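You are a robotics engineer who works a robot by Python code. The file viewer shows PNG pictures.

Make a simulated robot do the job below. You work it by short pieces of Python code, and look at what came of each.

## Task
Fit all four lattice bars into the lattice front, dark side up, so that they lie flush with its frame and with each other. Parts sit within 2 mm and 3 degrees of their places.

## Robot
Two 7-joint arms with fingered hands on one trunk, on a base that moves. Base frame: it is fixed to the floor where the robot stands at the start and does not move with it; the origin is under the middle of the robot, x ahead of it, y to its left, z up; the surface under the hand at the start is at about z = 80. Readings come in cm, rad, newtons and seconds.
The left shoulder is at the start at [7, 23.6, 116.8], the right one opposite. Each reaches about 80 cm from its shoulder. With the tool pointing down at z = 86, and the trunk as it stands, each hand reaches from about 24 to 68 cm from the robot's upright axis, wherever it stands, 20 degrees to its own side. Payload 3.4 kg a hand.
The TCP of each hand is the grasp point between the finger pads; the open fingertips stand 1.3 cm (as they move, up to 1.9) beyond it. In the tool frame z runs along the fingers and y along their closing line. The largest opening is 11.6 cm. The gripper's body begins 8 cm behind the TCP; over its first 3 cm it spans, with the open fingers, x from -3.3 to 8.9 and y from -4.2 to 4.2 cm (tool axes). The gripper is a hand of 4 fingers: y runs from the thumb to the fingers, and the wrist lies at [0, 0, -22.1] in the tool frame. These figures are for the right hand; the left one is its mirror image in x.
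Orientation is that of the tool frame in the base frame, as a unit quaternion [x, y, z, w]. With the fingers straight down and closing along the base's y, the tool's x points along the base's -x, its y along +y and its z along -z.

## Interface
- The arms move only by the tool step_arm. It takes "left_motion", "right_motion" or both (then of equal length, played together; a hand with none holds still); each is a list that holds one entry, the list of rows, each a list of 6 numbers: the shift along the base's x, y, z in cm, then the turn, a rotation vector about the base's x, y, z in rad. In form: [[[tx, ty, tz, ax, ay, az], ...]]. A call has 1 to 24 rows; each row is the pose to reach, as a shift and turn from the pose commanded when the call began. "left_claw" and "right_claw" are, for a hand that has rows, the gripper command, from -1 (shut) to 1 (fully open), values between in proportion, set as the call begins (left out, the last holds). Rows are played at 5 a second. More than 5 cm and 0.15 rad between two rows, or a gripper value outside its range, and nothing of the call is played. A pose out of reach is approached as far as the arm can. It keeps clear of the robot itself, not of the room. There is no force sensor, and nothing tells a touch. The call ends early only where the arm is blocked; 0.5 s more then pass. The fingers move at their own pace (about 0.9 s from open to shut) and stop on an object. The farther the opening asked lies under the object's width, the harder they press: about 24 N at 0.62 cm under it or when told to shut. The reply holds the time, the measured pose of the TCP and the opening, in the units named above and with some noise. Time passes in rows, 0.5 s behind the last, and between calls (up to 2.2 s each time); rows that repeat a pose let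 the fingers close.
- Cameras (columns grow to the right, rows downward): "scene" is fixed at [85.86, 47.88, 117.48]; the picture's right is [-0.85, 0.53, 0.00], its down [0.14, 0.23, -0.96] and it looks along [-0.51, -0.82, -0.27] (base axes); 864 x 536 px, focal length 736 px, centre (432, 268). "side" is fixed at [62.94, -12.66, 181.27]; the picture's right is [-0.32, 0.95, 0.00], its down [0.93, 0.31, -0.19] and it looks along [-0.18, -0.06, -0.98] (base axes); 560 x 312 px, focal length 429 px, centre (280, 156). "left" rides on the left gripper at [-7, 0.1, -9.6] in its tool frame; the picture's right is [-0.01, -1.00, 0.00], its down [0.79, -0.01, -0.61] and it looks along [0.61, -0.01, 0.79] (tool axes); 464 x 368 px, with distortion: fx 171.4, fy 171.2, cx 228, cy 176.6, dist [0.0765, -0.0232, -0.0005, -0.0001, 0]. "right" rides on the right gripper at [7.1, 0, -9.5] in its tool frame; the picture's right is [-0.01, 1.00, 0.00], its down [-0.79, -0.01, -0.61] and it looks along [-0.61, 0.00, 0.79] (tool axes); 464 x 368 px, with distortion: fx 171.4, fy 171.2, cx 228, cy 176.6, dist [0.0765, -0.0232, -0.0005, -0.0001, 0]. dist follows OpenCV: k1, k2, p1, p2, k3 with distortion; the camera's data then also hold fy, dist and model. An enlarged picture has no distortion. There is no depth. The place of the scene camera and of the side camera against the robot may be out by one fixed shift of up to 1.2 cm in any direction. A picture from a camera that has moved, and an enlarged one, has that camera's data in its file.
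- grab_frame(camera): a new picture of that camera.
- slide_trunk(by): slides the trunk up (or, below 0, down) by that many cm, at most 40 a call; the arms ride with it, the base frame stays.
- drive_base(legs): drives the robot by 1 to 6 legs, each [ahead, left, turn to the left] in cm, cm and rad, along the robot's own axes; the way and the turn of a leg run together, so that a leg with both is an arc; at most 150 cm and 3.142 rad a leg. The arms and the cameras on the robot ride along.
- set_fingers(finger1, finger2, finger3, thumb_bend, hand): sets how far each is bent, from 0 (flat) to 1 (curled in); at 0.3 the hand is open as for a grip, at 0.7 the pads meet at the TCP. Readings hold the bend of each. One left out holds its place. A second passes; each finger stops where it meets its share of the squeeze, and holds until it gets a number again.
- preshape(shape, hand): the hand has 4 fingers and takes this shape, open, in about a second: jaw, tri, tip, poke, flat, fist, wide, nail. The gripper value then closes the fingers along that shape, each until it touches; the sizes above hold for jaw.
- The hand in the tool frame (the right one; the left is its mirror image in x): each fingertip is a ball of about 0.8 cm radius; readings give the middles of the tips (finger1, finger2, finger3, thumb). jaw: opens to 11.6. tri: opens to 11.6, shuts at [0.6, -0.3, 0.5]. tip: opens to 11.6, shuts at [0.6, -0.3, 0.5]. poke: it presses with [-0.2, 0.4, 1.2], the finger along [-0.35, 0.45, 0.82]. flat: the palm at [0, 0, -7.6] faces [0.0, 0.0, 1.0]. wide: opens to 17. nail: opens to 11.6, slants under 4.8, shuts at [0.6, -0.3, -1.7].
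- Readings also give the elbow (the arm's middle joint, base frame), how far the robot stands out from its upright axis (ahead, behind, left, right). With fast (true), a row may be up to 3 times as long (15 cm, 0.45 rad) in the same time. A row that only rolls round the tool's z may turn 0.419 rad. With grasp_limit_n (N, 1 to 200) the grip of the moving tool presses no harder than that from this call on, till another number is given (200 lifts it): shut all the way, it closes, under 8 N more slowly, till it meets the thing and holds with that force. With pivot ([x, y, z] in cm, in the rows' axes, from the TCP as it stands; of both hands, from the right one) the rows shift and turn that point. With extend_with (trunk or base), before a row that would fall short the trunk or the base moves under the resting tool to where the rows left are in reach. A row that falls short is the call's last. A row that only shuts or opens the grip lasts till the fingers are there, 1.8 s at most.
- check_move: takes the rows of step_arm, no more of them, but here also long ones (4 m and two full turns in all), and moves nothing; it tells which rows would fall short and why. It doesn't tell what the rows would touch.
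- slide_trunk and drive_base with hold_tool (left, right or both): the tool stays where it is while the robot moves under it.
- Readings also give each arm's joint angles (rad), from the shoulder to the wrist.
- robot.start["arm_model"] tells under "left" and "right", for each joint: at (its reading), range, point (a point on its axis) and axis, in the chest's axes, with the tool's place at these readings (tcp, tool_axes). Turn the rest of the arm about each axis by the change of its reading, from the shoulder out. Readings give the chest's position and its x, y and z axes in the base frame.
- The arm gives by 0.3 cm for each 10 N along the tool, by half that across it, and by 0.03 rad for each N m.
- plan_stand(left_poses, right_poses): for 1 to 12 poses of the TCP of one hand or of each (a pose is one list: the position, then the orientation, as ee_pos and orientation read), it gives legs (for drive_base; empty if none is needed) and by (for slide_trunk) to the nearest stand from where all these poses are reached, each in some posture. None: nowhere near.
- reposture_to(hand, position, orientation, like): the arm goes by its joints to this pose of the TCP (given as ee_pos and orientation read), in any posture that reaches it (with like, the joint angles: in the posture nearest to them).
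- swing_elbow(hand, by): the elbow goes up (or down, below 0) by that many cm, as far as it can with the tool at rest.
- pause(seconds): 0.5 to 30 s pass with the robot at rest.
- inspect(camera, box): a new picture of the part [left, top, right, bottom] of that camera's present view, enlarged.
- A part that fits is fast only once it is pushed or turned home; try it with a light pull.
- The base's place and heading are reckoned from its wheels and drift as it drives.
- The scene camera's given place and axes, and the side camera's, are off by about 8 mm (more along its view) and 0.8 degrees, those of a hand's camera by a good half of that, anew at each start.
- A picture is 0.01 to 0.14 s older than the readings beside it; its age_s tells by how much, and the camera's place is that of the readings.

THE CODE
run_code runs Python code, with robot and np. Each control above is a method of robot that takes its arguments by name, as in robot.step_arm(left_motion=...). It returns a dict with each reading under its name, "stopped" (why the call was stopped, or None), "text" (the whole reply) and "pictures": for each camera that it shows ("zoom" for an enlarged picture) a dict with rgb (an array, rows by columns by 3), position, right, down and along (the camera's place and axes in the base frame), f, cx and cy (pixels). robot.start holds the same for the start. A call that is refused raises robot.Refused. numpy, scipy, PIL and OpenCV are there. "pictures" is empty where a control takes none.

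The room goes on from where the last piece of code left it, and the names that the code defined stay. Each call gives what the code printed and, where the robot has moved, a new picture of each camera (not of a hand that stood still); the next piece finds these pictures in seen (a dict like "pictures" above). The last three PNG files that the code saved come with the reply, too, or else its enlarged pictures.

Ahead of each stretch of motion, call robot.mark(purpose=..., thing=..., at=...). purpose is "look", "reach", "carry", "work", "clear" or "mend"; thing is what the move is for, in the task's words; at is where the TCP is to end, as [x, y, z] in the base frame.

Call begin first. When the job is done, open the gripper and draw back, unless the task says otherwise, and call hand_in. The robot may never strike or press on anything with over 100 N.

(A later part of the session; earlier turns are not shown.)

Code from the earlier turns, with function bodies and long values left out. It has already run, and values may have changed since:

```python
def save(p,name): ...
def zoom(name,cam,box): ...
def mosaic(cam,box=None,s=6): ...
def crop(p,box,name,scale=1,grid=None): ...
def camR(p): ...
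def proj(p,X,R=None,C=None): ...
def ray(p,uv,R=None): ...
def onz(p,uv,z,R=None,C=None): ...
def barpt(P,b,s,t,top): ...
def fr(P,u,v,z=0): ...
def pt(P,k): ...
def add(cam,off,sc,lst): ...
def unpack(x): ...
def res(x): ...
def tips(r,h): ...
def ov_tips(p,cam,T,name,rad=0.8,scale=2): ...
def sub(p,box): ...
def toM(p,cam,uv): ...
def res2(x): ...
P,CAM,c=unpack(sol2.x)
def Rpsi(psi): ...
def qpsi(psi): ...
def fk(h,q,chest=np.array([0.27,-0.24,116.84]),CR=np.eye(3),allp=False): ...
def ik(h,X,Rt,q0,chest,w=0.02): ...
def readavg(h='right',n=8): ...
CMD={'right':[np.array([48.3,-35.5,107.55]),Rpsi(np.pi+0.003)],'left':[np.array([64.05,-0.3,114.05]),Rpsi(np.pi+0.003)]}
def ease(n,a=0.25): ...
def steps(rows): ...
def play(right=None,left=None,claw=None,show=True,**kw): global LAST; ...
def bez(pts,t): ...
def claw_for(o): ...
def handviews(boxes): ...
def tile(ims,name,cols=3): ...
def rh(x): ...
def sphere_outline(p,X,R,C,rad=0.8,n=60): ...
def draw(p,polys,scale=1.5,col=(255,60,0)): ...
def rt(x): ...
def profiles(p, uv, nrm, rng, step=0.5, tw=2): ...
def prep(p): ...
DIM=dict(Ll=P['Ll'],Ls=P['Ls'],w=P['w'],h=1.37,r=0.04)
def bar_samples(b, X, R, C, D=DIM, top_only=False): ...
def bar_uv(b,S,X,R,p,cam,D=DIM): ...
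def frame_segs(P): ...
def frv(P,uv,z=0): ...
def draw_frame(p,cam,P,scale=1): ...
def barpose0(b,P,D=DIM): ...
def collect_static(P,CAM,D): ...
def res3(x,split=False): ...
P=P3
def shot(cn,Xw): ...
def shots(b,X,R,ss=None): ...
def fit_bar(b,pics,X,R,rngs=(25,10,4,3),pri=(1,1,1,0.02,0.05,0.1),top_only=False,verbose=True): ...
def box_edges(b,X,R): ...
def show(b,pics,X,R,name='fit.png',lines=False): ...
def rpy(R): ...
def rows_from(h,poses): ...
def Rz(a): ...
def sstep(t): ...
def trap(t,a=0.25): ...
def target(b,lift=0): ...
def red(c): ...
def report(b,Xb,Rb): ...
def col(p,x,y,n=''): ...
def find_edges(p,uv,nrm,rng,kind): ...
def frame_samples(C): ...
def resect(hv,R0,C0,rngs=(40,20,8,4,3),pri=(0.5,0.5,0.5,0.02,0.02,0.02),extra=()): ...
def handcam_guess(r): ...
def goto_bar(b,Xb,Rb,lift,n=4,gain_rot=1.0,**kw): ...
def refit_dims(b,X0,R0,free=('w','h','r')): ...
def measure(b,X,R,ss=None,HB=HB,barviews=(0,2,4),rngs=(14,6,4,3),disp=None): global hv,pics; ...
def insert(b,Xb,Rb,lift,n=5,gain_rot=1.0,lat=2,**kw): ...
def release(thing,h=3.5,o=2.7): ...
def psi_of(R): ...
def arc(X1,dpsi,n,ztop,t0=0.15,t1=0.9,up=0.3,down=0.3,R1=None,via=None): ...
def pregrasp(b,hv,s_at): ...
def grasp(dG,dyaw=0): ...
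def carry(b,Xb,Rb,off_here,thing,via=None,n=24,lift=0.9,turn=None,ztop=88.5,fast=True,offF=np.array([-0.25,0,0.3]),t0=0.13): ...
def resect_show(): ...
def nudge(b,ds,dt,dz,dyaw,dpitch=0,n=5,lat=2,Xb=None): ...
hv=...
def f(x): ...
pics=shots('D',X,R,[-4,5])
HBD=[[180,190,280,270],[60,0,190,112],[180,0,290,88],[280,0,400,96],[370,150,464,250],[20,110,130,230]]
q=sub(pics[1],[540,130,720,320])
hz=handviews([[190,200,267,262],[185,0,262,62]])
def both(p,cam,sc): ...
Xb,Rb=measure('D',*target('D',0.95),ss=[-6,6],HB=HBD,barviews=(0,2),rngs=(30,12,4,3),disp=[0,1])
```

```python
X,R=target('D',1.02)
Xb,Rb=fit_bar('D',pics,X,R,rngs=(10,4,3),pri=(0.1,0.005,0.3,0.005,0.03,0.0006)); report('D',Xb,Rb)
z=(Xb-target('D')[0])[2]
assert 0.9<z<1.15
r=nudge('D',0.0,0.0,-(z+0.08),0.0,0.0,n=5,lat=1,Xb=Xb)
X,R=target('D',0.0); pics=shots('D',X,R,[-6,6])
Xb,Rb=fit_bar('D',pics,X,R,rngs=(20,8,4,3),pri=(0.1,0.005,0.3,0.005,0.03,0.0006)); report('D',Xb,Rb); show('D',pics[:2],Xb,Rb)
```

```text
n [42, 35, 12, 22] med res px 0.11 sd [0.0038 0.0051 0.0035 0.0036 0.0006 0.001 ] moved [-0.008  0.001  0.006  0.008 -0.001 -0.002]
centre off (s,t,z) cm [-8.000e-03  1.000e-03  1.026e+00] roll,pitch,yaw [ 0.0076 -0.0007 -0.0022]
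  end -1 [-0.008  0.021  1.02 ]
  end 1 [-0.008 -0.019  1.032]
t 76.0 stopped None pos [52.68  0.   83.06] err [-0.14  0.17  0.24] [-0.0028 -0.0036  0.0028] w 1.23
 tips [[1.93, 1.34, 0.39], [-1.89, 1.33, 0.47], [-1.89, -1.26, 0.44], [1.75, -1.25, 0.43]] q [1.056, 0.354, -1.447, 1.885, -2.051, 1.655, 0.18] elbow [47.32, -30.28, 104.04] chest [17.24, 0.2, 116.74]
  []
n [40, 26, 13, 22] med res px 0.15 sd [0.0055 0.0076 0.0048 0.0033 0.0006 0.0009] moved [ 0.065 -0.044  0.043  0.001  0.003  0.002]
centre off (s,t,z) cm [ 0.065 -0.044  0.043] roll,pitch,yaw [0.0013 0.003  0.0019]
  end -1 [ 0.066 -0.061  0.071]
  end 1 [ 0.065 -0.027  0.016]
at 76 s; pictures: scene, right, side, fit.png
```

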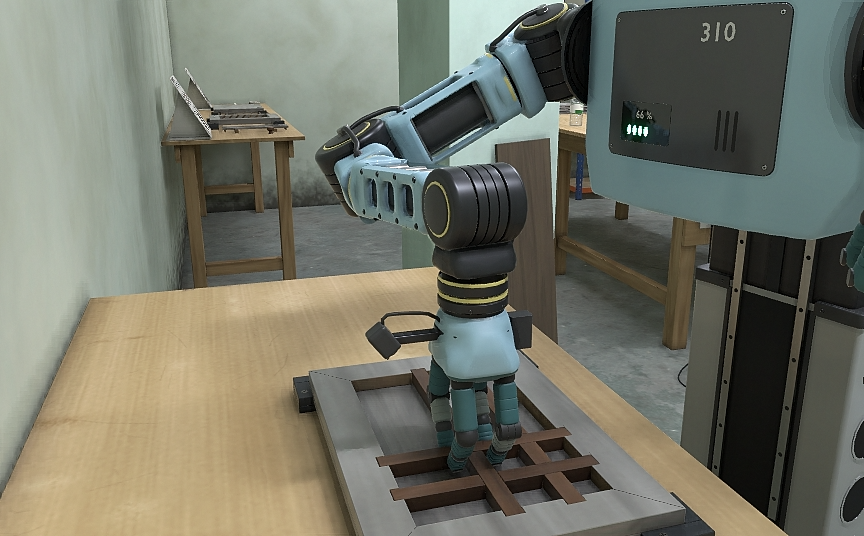

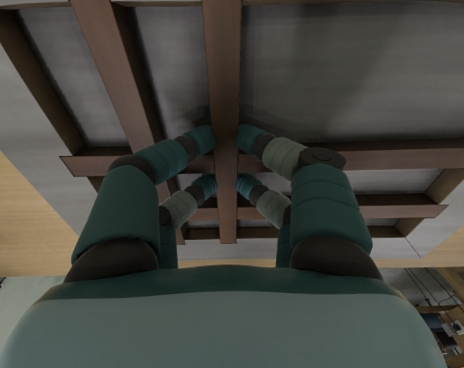

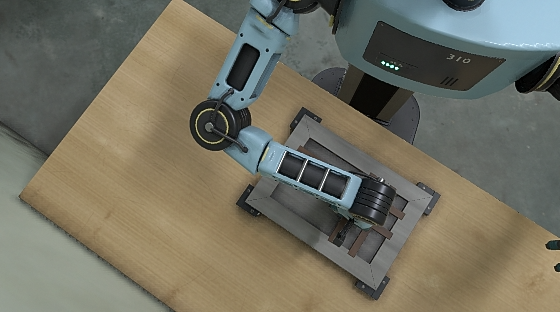

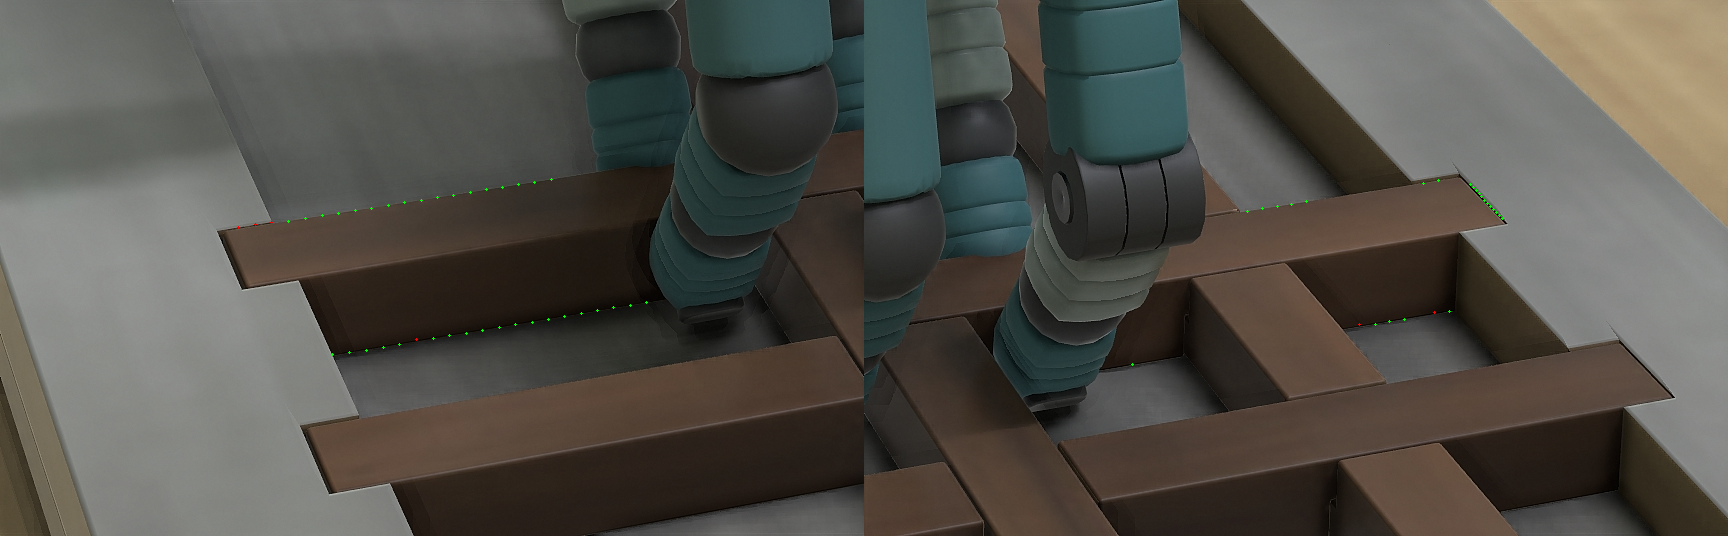

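```python
r=release("short lattice bar with two under notches",h=4.0)
X0,R0=CMD['right']; XE=np.array([53,-34,99.])
path=[(bez([X0,X0+[2,-4,10],XE],t),Rz(-0.7*t)@R0) for t in ease(12)]
print(steps(rows_from('right',path)))
txt=robot.check_move(right_motion=[rows_from('right',path)])['text']; print(txt)
if txt.startswith('every row'):
    robot.mark(purpose="clear",thing="lattice front",at=[float(a) for a in XE])
    r=play(right=path,claw=1)
    MF=mosaic('scene',[340,350,630,530]); crop(MF,[2050,2100,3800,3216],'final_scene.png')
    MG=mosaic('side',[265,130,420,270]); crop(MG,[1560,760,2560,1660],'final_side.png',scale=1.3)
    for b in 'ACBD':
        X,R=target(b); L=DIM['Ll'] if b in 'AB' else DIM['Ls']
        pp=shots(b,X,R,[-L/2+2,0,L/2-2]); print(b)
        Xf,Rf=fit_bar(b,pp,X,R,rngs=(10,5,3),top_only=True,pri=(0.3,0.3,0.5,0.005,0.03,0.01)); report(b,Xf,Rf)
```

```text
t 78.3 stopped None pos [5.257e+01 8.000e-02 8.686e+01] err [-0.25  0.25  0.04] [-0.0028 -0.0036  0.0028] w 2.64
 tips [[1.9, 2.23, 0.48], [-1.88, 2.13, 0.5], [-1.86, -2.19, 0.57], [1.78, -2.23, 0.38]] q [1.108, 0.351, -1.391, 1.932, -1.977, 1.728, 0.206] elbow [48.5, -30.14, 105.25] chest [17.26, 0.25, 116.73]
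  []
(np.float64(5.43), np.float64(0.078))
every row is in reach
right fingertips at the last pose, as now bent (base frame): [[52.2, -36.7, 98.5], [50.1, -33.6, 98.5], [53.7, -31.1, 98.5], [55.8, -34.1, 98.5]]
Traceback (most recent call last):
  File "code61", line 9, in <module>
    r=play(right=path,claw=1)
  File "code15", line 22, in play
    r=robot.step_arm(**args)
Refused: row 9 steps farther than a row can; nothing moved
at 78 s; pictures: scene, right, side
```

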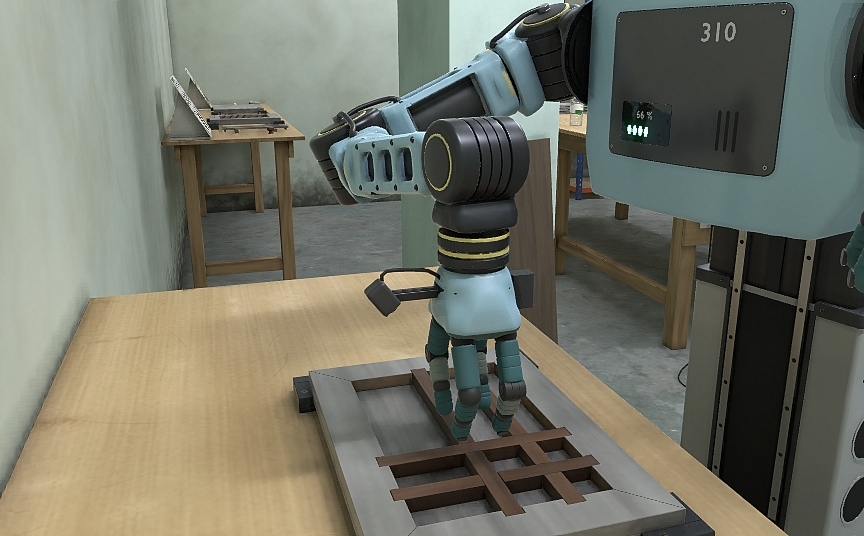

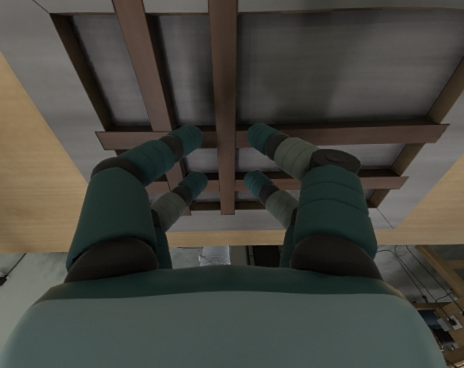

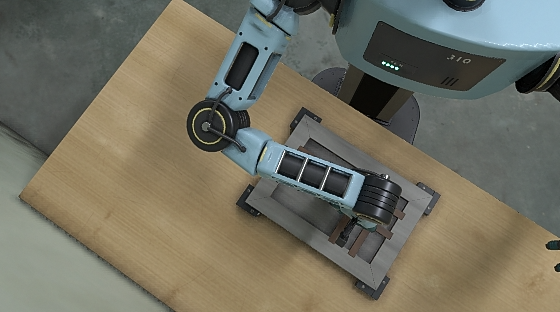

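```python
path=[(bez([X0,X0+[2,-4,10],XE],t),Rz(-0.7*t)@R0) for t in ease(15)]
print(steps(rows_from('right',path)))
robot.mark(purpose="clear",thing="lattice front",at=[float(a) for a in XE])
r=play(right=path,claw=1)
MF=mosaic('scene',[340,350,630,530]); crop(MF,[2050,2100,3800,3216],'final_scene.png')
MG=mosaic('side',[265,130,420,270]); crop(MG,[1590,780,2560,1660],'final_side.png',scale=1.3)
for b in 'ACBD':
    X,R=target(b); L=DIM['Ll'] if b in 'AB' else DIM['Ls']
    pp=shots(b,X,R,[-L/2+2,0,L/2-2]); print(b)
    Xf,Rf=fit_bar(b,pp,X,R,rngs=(10,5,3),top_only=True,pri=(0.3,0.3,0.5,0.005,0.03,0.01)); report(b,Xf,Rf)
```

```text
(np.float64(4.32), np.float64(0.062))
t 81.8 stopped None pos [ 52.96 -33.91  99.02] err [-0.04  0.09  0.02] [-0.0025  0.0016  0.001 ] w 11.52
 tips [[1.91, 6.62, 0.43], [-1.89, 6.56, 0.52], [-1.87, -6.61, 0.57], [1.72, -6.67, 0.35]] q [1.216, 1.539, -1.056, 2.217, -1.484, 1.707, 0.08] elbow [27.69, -50.59, 116.95] chest [17.06, 0.12, 116.73]
  []
A
n [4, 42, 48, 15, 7, 21] med res px 0.14 sd [0.0049 0.0068 0.0091 0.0052 0.0007 0.0005] moved [-0.001 -0.016 -0.016  0.002 -0.003  0.004]
centre off (s,t,z) cm [-0.001 -0.016 -0.016] roll,pitch,yaw [ 0.0022 -0.0033  0.0043]
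  end -1 [-0.001 -0.077 -0.062]
  end 1 [-0.001  0.044  0.031]
C
n [25, 25, 27, 13, 16, 18] med res px 0.06 sd [0.0051 0.0038 0.0034 0.0043 0.0005 0.0007] moved [ 0.056 -0.053  0.026  0.    -0.    -0.001]
centre off (s,t,z) cm [ 0.056 -0.053  0.026] roll,pitch,yaw [ 0.0002 -0.0004 -0.0005]
  end -1 [ 0.056 -0.048  0.023]
  end 1 [ 0.056 -0.058  0.029]
B
n [11, 45, 53, 26, 32, 49] med res px 0.07 sd [0.0056 0.0061 0.0083 0.0085 0.0006 0.0004] moved [ 0.    -0.014  0.004  0.006 -0.002 -0.   ]
centre off (s,t,z) cm [ 0.    -0.014  0.004] roll,pitch,yaw [ 0.0064 -0.0016 -0.0003]
  end -1 [ 0.    -0.01  -0.017]
  end 1 [ 0.    -0.018  0.026]
D
n [25, 31, 29, 8, 4, 20] med res px 0.04 sd [0.0057 0.0051 0.004  0.0045 0.0006 0.001 ] moved [ 0.046 -0.074  0.029 -0.001 -0.001 -0.   ]
centre off (s,t,z) cm [ 0.046 -0.074  0.029] roll,pitch,yaw [-0.0009 -0.0008 -0.0002]
  end -1 [ 0.046 -0.072  0.022]
  end 1 [ 0.046 -0.075  0.036]
at 82 s; pictures: scene, right, side, final_scene.png, final_side.png
```

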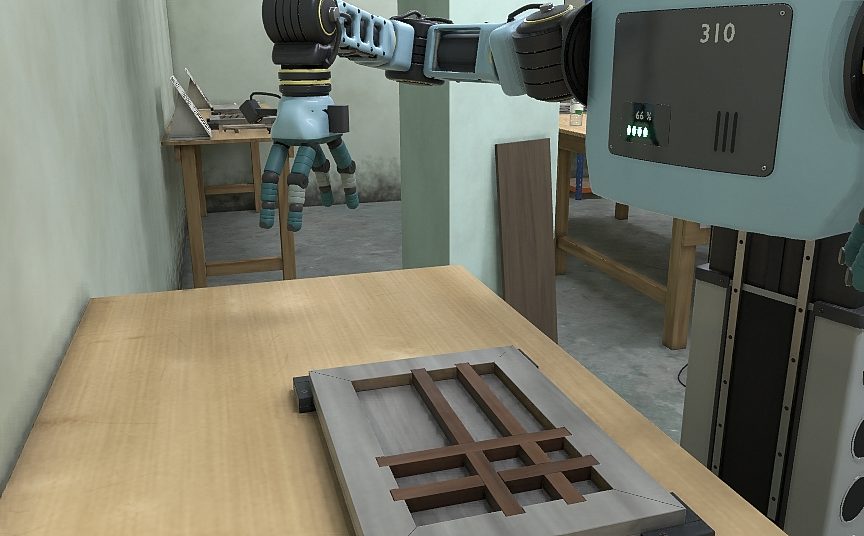

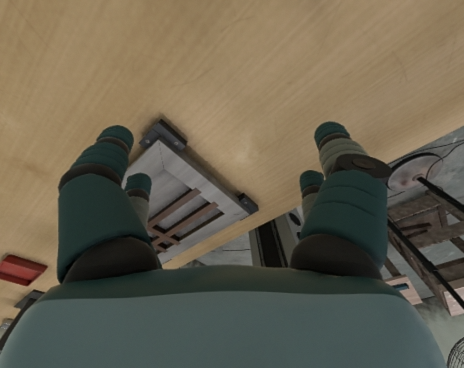

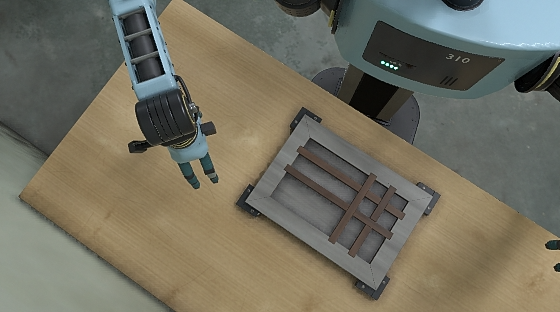

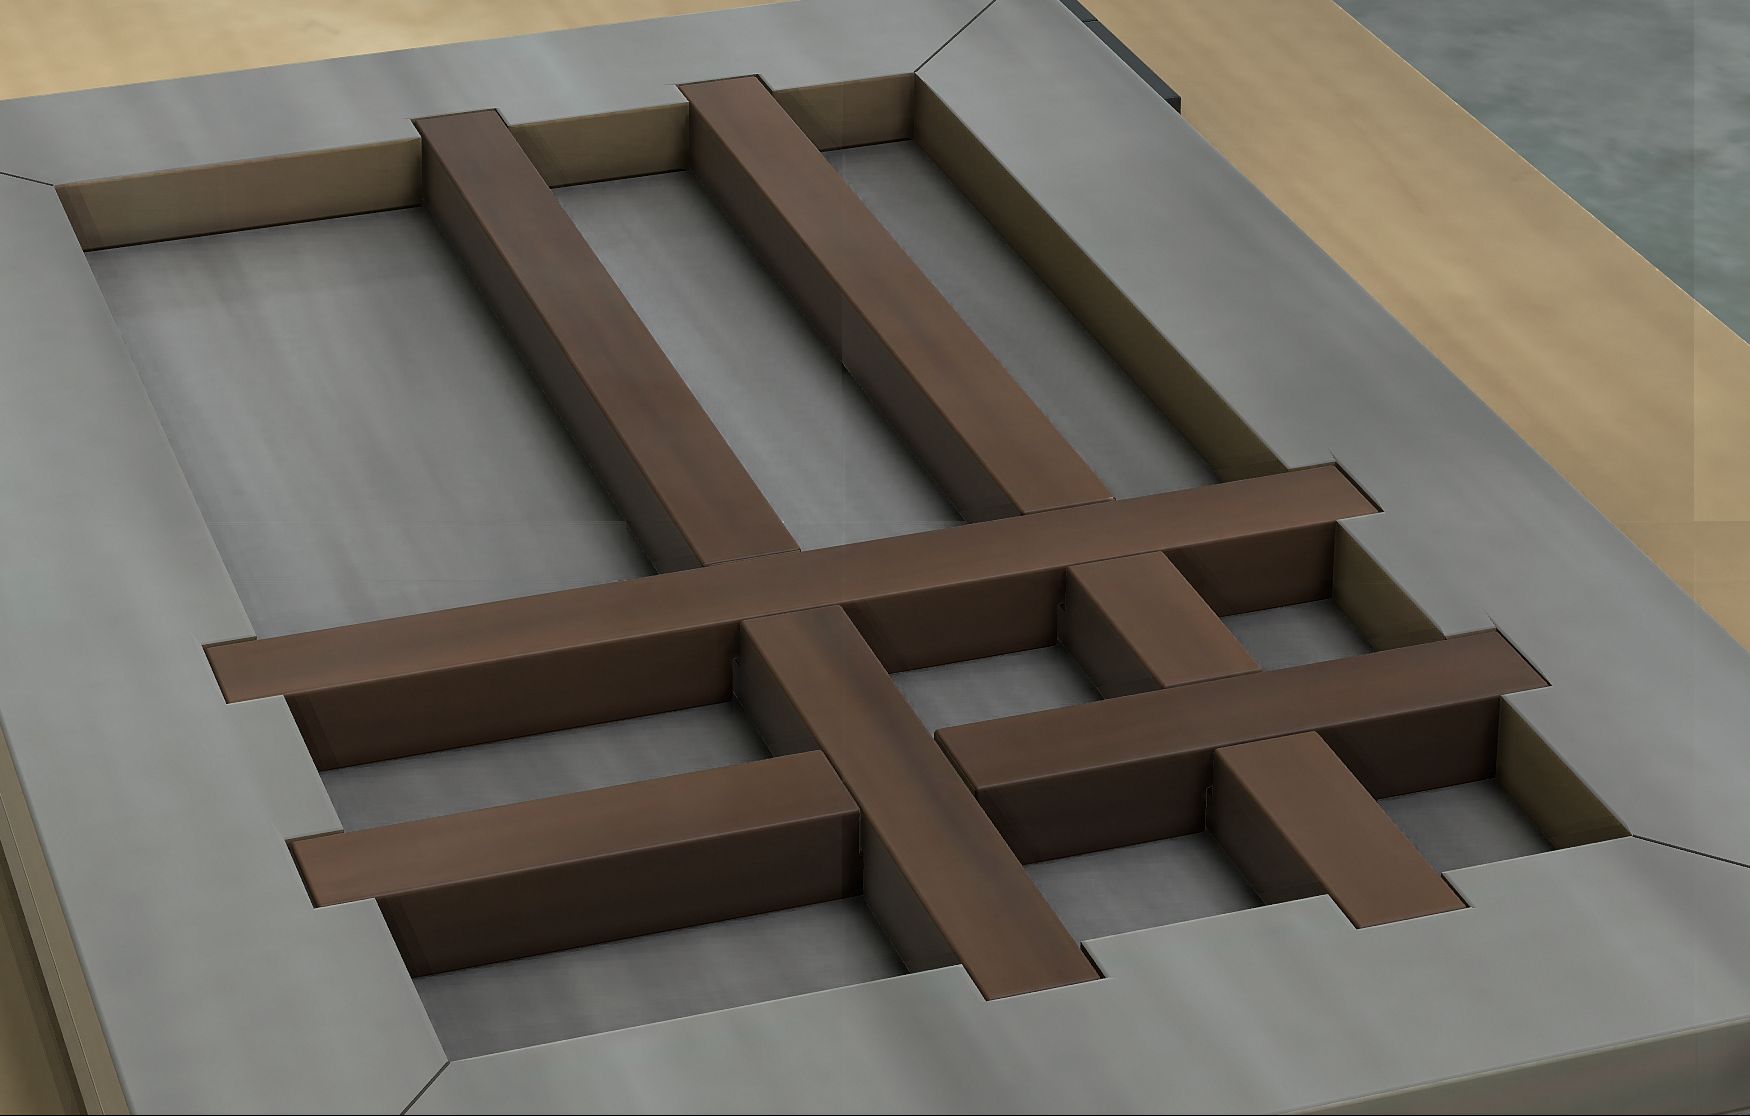

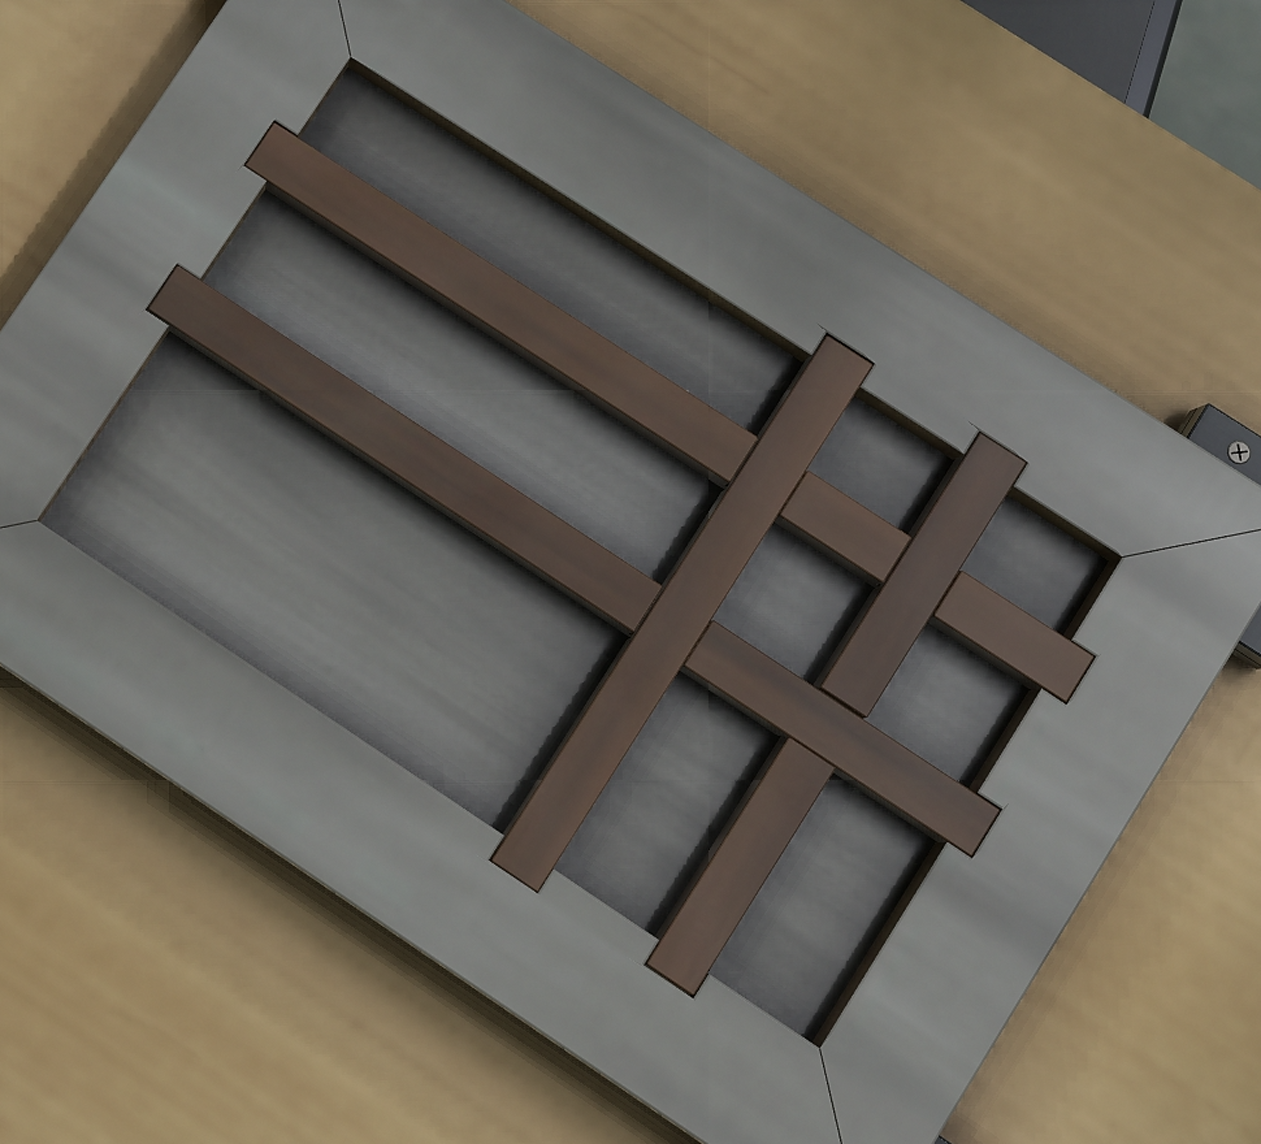

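Request:
hand_in()

```text
Handed in.
```

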